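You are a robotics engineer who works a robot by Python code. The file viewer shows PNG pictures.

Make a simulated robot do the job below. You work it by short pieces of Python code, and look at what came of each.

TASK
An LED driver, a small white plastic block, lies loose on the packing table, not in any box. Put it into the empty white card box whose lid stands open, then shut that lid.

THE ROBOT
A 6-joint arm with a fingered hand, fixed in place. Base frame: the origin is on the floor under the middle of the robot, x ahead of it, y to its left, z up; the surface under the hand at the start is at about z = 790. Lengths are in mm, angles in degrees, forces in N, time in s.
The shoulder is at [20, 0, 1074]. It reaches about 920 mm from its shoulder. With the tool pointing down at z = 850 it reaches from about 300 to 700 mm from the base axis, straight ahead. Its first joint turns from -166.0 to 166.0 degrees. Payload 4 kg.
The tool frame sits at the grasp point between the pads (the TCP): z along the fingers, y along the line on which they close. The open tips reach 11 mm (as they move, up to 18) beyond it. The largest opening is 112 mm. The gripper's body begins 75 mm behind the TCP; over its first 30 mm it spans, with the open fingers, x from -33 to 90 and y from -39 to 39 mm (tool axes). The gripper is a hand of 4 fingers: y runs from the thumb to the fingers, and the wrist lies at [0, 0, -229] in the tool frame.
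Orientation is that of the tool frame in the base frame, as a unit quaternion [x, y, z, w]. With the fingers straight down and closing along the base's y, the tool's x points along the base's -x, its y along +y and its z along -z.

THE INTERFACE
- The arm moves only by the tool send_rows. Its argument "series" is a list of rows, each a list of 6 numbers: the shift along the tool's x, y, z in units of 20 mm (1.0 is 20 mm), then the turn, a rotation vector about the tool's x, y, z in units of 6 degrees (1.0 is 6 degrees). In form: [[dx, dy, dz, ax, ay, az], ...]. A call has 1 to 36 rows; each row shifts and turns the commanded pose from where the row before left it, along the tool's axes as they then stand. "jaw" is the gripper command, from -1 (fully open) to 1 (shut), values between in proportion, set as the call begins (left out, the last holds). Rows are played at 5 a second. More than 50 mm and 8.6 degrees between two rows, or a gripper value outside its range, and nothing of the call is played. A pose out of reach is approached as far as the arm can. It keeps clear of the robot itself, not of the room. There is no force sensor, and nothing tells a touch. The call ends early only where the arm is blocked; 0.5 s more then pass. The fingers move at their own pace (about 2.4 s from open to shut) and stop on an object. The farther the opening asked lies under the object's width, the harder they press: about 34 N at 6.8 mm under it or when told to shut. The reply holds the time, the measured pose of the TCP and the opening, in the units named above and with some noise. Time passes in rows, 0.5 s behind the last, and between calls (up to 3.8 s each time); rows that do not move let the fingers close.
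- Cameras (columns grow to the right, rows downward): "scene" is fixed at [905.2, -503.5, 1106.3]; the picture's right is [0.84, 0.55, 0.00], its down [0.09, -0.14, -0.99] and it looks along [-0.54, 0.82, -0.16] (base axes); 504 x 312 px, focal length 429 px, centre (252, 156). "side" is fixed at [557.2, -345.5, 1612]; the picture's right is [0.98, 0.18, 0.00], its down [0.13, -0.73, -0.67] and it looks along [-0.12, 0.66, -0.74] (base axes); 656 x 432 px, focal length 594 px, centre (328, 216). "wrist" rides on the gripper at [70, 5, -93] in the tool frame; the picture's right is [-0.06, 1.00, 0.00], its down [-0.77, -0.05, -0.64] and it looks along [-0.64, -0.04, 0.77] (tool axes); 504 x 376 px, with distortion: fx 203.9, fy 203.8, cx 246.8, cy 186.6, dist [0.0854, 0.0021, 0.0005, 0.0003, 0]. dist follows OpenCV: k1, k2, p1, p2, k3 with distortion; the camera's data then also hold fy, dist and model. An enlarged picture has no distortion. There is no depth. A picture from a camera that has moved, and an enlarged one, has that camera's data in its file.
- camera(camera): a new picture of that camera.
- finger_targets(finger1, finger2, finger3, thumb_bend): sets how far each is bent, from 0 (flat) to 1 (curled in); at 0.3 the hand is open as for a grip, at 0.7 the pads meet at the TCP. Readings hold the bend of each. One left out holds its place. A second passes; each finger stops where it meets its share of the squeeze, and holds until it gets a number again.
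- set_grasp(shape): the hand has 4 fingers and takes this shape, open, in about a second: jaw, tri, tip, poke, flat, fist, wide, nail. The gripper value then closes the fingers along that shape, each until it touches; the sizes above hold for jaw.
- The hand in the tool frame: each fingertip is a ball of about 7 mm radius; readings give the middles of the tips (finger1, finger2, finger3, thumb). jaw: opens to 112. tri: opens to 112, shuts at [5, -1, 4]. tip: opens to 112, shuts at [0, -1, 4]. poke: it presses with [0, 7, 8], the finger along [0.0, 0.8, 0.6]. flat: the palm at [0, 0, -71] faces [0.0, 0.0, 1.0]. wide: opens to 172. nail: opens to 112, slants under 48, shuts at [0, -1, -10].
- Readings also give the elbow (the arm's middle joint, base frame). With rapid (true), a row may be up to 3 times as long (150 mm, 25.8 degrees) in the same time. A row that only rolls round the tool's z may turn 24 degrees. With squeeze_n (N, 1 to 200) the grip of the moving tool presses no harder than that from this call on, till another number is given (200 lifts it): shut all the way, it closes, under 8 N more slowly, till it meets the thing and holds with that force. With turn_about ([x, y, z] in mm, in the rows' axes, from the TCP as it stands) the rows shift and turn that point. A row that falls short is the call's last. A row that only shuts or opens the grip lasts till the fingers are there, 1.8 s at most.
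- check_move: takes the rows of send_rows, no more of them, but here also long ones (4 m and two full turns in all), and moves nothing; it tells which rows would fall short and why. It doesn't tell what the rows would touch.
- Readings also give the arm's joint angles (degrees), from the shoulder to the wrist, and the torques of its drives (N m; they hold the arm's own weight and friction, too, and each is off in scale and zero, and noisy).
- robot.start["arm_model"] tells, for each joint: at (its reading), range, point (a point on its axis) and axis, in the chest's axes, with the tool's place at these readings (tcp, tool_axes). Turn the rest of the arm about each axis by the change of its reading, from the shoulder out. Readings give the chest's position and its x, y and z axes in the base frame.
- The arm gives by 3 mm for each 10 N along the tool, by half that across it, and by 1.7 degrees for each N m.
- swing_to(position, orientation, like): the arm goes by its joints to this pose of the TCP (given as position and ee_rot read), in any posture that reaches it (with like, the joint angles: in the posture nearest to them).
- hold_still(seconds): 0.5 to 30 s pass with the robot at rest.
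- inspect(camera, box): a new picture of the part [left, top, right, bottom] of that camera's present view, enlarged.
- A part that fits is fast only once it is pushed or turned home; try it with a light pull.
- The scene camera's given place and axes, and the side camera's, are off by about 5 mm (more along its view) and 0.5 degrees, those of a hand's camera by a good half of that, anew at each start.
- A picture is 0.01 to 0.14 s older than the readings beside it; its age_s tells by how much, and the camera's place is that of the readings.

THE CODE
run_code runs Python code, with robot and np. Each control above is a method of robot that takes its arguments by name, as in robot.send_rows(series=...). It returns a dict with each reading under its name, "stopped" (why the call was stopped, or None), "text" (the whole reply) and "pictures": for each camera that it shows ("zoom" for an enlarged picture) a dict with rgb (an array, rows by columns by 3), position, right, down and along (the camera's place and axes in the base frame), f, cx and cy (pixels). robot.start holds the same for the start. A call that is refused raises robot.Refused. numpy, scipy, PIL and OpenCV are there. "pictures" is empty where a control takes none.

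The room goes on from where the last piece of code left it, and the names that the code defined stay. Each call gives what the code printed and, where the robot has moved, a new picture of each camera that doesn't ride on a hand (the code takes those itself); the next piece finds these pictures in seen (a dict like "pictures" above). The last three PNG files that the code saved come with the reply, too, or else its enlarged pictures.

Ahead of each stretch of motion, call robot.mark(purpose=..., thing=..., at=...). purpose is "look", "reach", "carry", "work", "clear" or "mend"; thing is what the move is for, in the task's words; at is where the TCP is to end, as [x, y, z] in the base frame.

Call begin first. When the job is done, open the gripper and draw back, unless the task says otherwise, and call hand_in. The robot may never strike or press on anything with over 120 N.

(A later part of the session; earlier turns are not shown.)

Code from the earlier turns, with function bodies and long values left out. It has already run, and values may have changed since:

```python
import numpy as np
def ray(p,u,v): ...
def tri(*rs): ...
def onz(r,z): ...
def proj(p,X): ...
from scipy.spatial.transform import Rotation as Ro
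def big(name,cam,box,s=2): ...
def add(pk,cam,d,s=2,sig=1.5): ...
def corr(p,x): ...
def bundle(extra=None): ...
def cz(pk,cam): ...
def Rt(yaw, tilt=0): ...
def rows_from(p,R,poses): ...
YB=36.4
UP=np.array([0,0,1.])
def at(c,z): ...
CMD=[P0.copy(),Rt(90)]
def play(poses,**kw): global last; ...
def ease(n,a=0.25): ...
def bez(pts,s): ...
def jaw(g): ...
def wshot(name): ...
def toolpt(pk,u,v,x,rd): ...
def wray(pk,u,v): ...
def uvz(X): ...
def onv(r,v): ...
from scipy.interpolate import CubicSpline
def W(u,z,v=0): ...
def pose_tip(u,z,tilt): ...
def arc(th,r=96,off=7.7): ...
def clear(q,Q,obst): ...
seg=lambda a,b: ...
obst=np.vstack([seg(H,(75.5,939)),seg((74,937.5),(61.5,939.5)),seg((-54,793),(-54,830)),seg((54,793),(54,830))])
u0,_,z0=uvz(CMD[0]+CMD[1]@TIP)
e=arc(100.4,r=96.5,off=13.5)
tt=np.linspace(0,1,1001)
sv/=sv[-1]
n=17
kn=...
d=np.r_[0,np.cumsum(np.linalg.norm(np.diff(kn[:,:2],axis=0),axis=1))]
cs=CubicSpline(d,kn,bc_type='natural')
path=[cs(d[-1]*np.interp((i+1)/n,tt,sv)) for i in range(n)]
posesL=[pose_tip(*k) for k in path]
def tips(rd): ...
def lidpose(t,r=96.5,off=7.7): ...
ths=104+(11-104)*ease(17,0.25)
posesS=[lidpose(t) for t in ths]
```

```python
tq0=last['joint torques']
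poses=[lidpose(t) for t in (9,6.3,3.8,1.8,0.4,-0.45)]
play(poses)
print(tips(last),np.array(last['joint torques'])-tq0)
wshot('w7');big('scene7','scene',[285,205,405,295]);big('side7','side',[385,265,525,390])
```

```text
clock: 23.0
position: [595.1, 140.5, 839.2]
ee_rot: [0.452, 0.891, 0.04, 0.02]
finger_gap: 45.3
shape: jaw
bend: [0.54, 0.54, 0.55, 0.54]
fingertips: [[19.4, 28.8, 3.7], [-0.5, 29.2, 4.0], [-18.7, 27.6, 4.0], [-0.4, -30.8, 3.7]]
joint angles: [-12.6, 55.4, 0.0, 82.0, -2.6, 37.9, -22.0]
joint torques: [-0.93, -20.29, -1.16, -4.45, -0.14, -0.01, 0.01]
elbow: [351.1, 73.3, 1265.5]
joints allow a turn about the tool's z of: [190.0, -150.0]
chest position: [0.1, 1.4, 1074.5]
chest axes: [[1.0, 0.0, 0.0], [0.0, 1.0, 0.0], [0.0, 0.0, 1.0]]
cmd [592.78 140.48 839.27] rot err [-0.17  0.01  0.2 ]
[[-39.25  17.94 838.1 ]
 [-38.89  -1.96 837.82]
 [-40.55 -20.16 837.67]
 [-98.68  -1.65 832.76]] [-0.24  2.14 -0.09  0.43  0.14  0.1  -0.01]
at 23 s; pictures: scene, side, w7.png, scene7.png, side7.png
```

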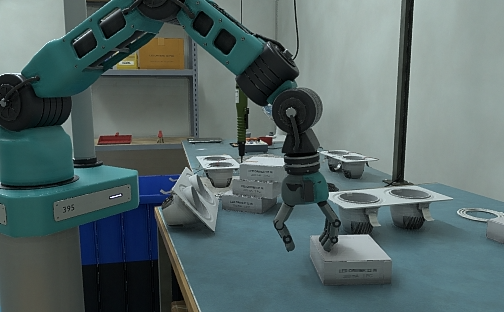

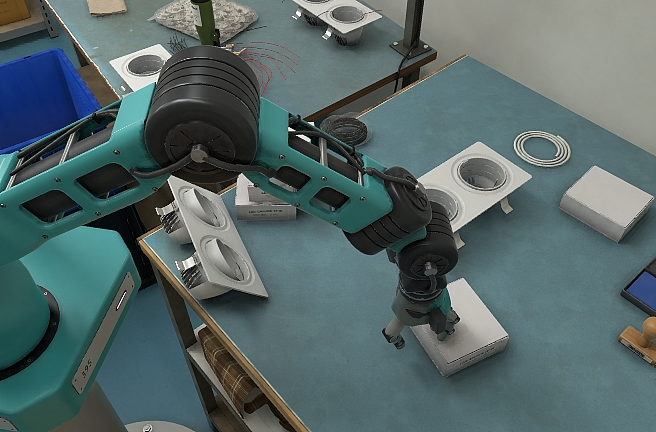

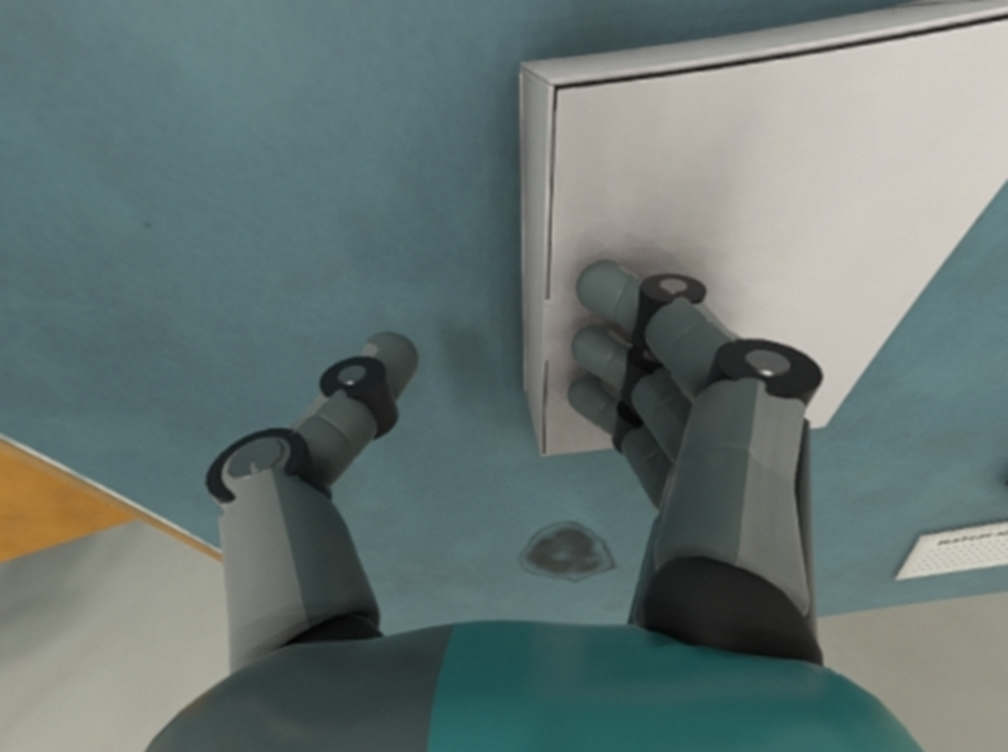

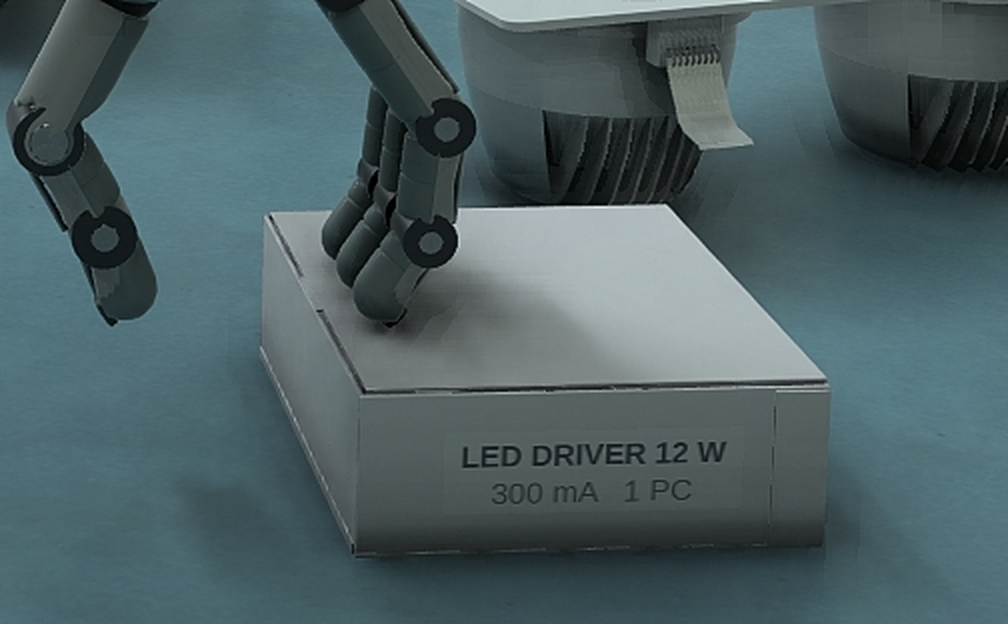

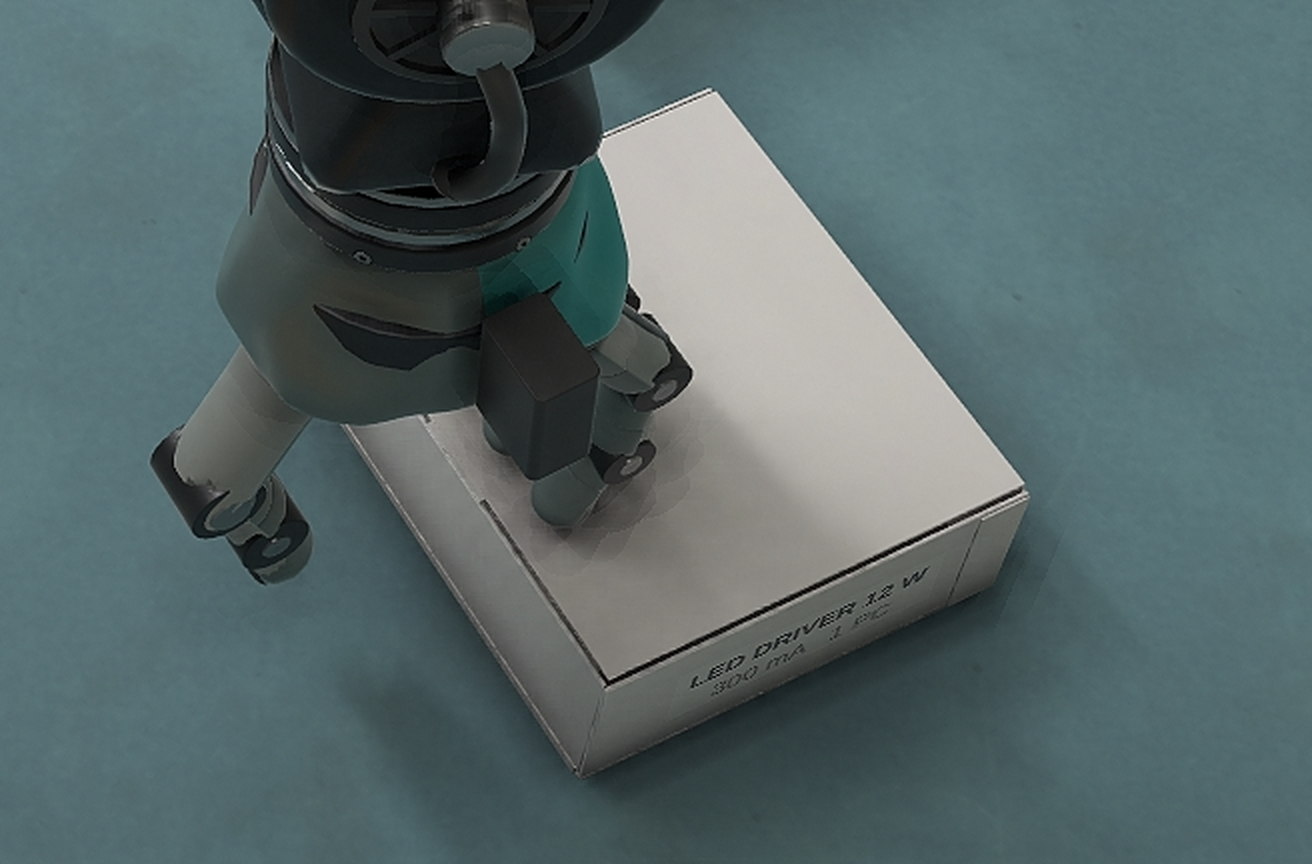

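```python
for k,(a,b) in {'lid near corner':((610,679),(366,388)),'fnt':((607,688),(360,396)),'lid hinge near':((1025,484),(828,379))}.items():
    X,e_=tri(ray(cz('side7','side'),a[0]/2,a[1]/2),ray(cz('scene7','scene'),b[0]/2,b[1]/2));print(k,uvz(X),e_)
big('scene7z','scene',[303,230,353,275]);big('w7z','wrist',[230,110,330,210])
```

```text
lid near corner [-53.24 -59.31 831.43] [0.1, 0.1]
fnt [-54.61 -60.26 830.  ] [0.3, 0.3]
lid hinge near [ 55.13 -58.94 830.67] [0.0, 0.0]
at 23 s; pictures: scene7z.png, w7z.png
```

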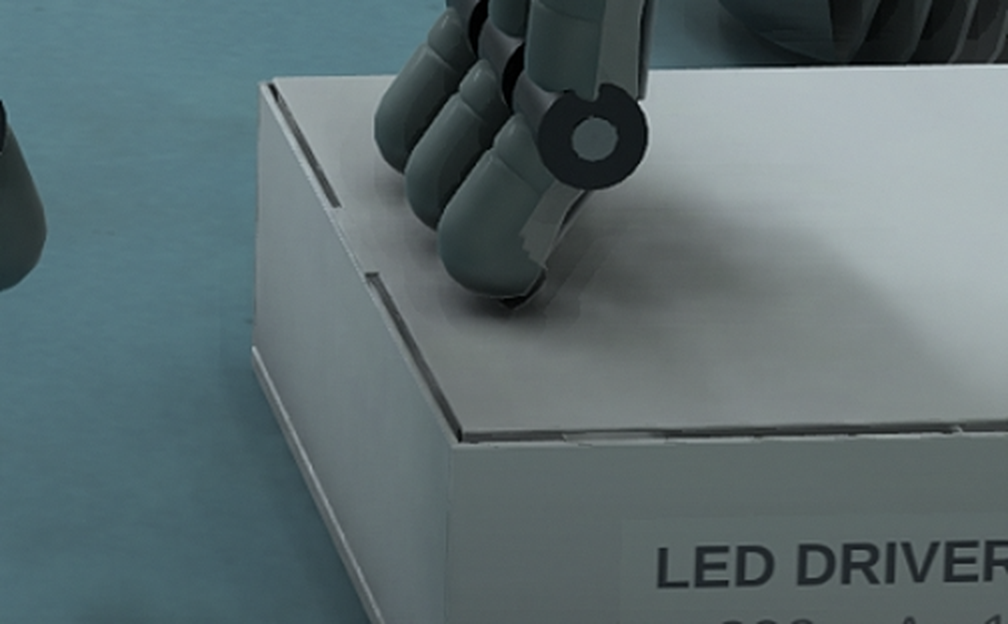

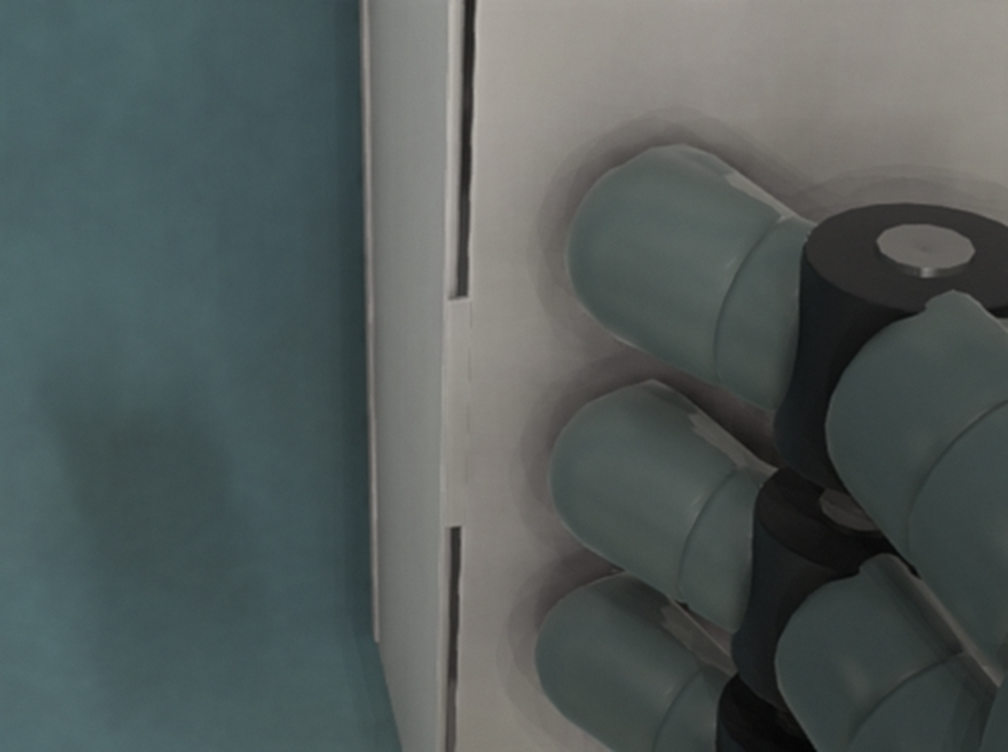

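```python
p,Rc=CMD[0].copy(),CMD[1].copy()
END=W(-110,965)
robot.mark(purpose='clear',thing='shut lid of the card box',at=[float(v) for v in END])
play([(p+UP*28*s,Rc) for s in (0.15,0.55,1.0)])
big('scene8','scene',[285,205,405,295]);big('side8','side',[385,265,525,390])
```

```text
clock: 24.1
position: [593.5, 140.7, 866.5]
ee_rot: [0.451, 0.892, 0.038, 0.019]
finger_gap: 45.4
shape: jaw
bend: [0.53, 0.54, 0.54, 0.54]
fingertips: [[18.8, 30.5, 4.9], [0.4, 29.6, 4.8], [-19.0, 29.5, 4.7], [-0.4, -30.8, 3.7]]
joint angles: [-12.6, 52.8, 0.0, 81.9, -2.6, 40.8, -21.9]
joint torques: [-1.07, -21.87, -1.04, -5.52, -0.3, 0.07, 0.07]
elbow: [347.7, 73.3, 1276.4]
joints allow a turn about the tool's z of: [190.0, -150.0]
chest position: [0.1, 1.4, 1074.5]
chest axes: [[1.0, 0.0, 0.0], [0.0, 1.0, 0.0], [0.0, 0.0, 1.0]]
cmd [592.78 140.48 867.27] rot err [0.09 0.02 0.04]
at 24 s; pictures: scene, side, scene8.png, side8.png
```

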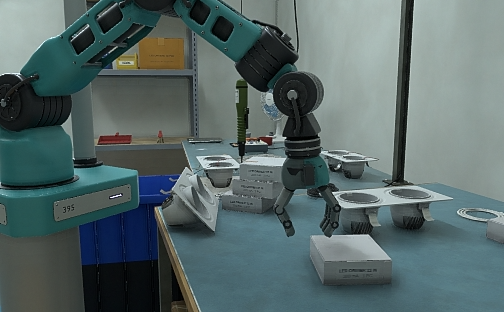

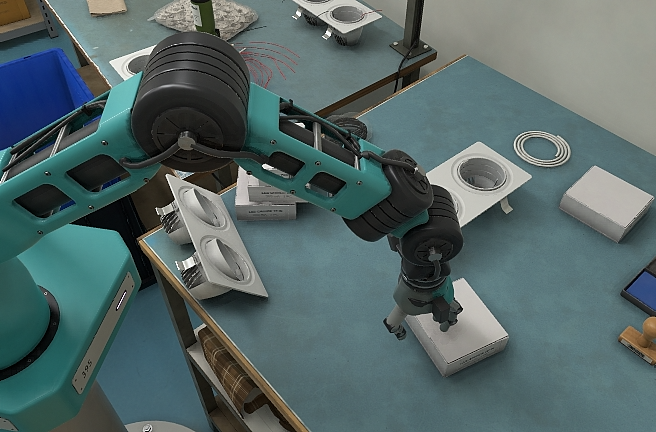

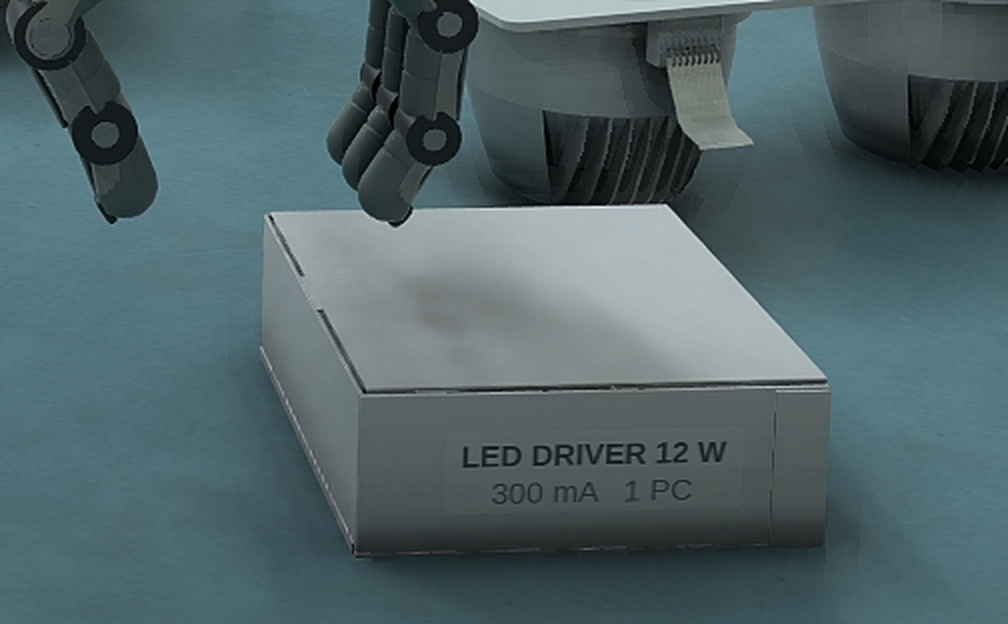

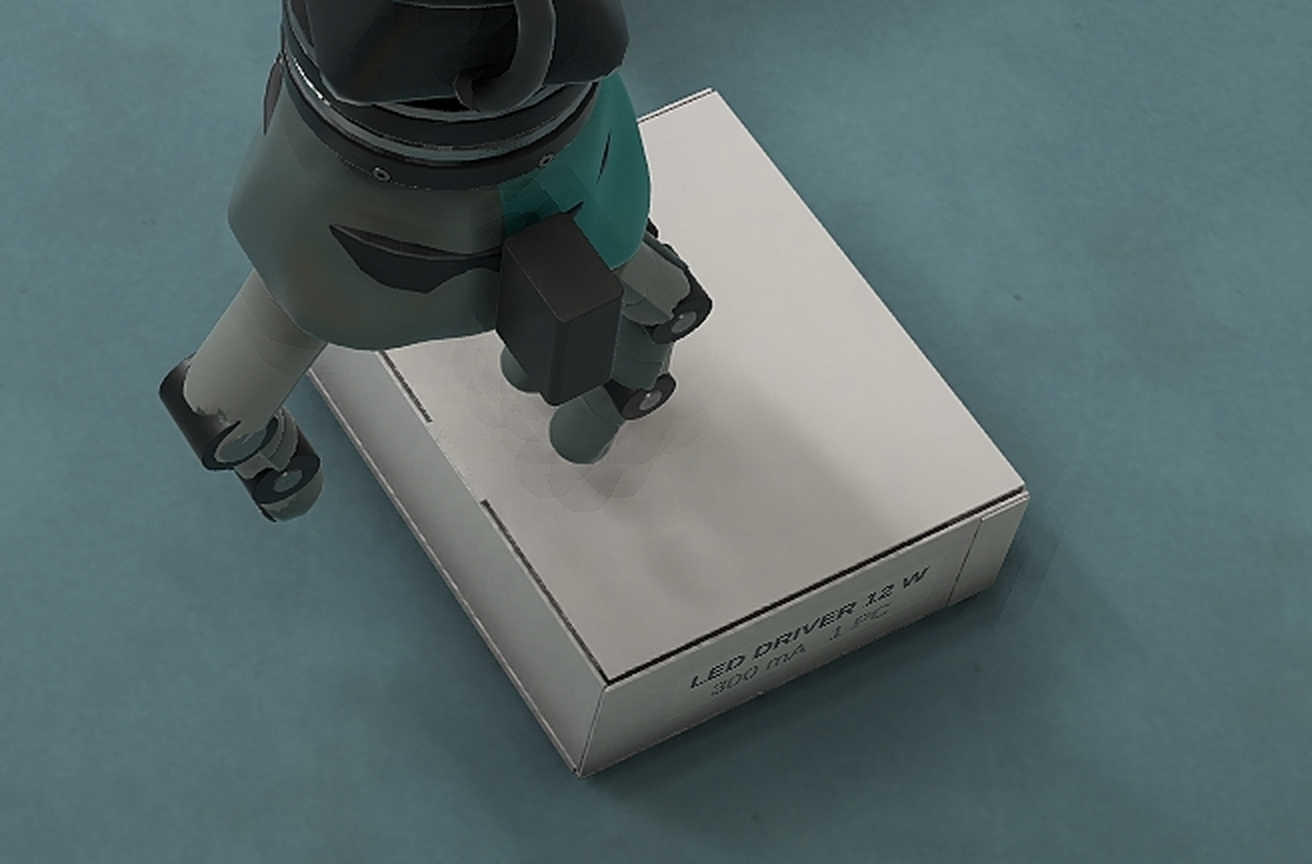

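```python
p=CMD[0].copy();tl=15-10*(100.45)/100
play([(bez([p,p+UP*55,END],s),Rt(YB,tl*(1-s))) for s in ease(8,0.3)],jaw=-1)
big('scene9','scene',[285,205,405,295]);big('side9','side',[385,265,525,390])
```

```text
clock: 26.2
position: [562.6, 117.3, 964.7]
ee_rot: [0.451, 0.893, 0.002, -0.002]
finger_gap: 110.4
shape: jaw
bend: [0.3, 0.3, 0.3, 0.31]
fingertips: [[19.3, 63.5, 4.1], [-0.1, 62.9, 4.2], [-18.9, 62.7, 3.6], [0.2, -63.8, 3.1]]
joint angles: [-12.1, 42.0, 0.0, 83.3, -0.3, 54.7, -24.1]
joint torques: [-0.36, -19.72, -1.28, -5.76, -0.13, -0.03, 0.0]
elbow: [299.9, 60.6, 1338.9]
joints allow a turn about the tool's z of: [190.0, -140.0]
chest position: [-0.0, 1.4, 1074.5]
chest axes: [[1.0, 0.0, 0.0], [0.0, 1.0, 0.0], [0.0, 0.0, 1.0]]
cmd [560.75 116.87 965.  ] rot err [-0.1   0.31 -0.01]
at 26 s; pictures: scene, side, scene9.png, side9.png
```

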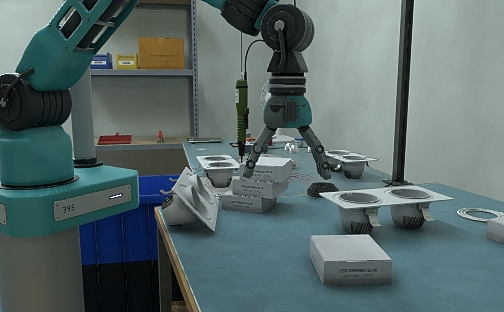

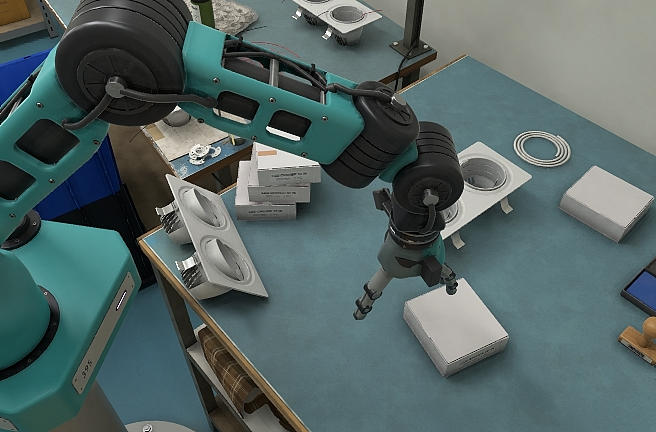

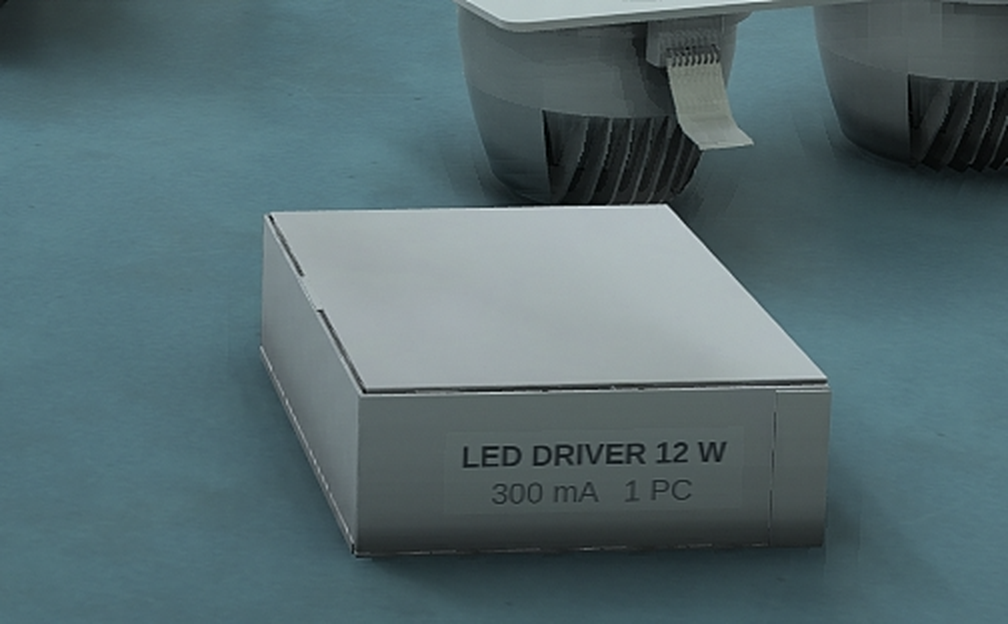

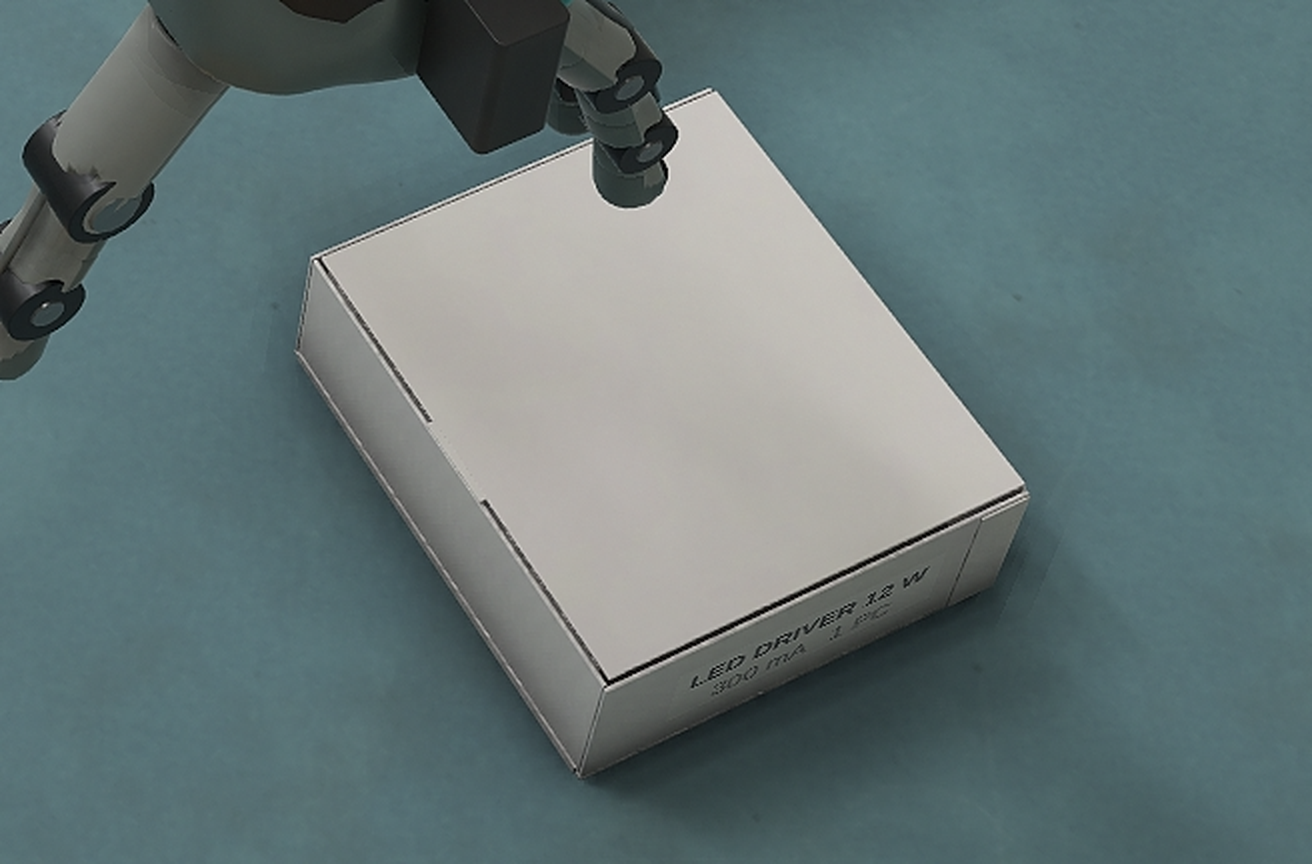

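Request:
hand_in()

```text
Handed in.
```

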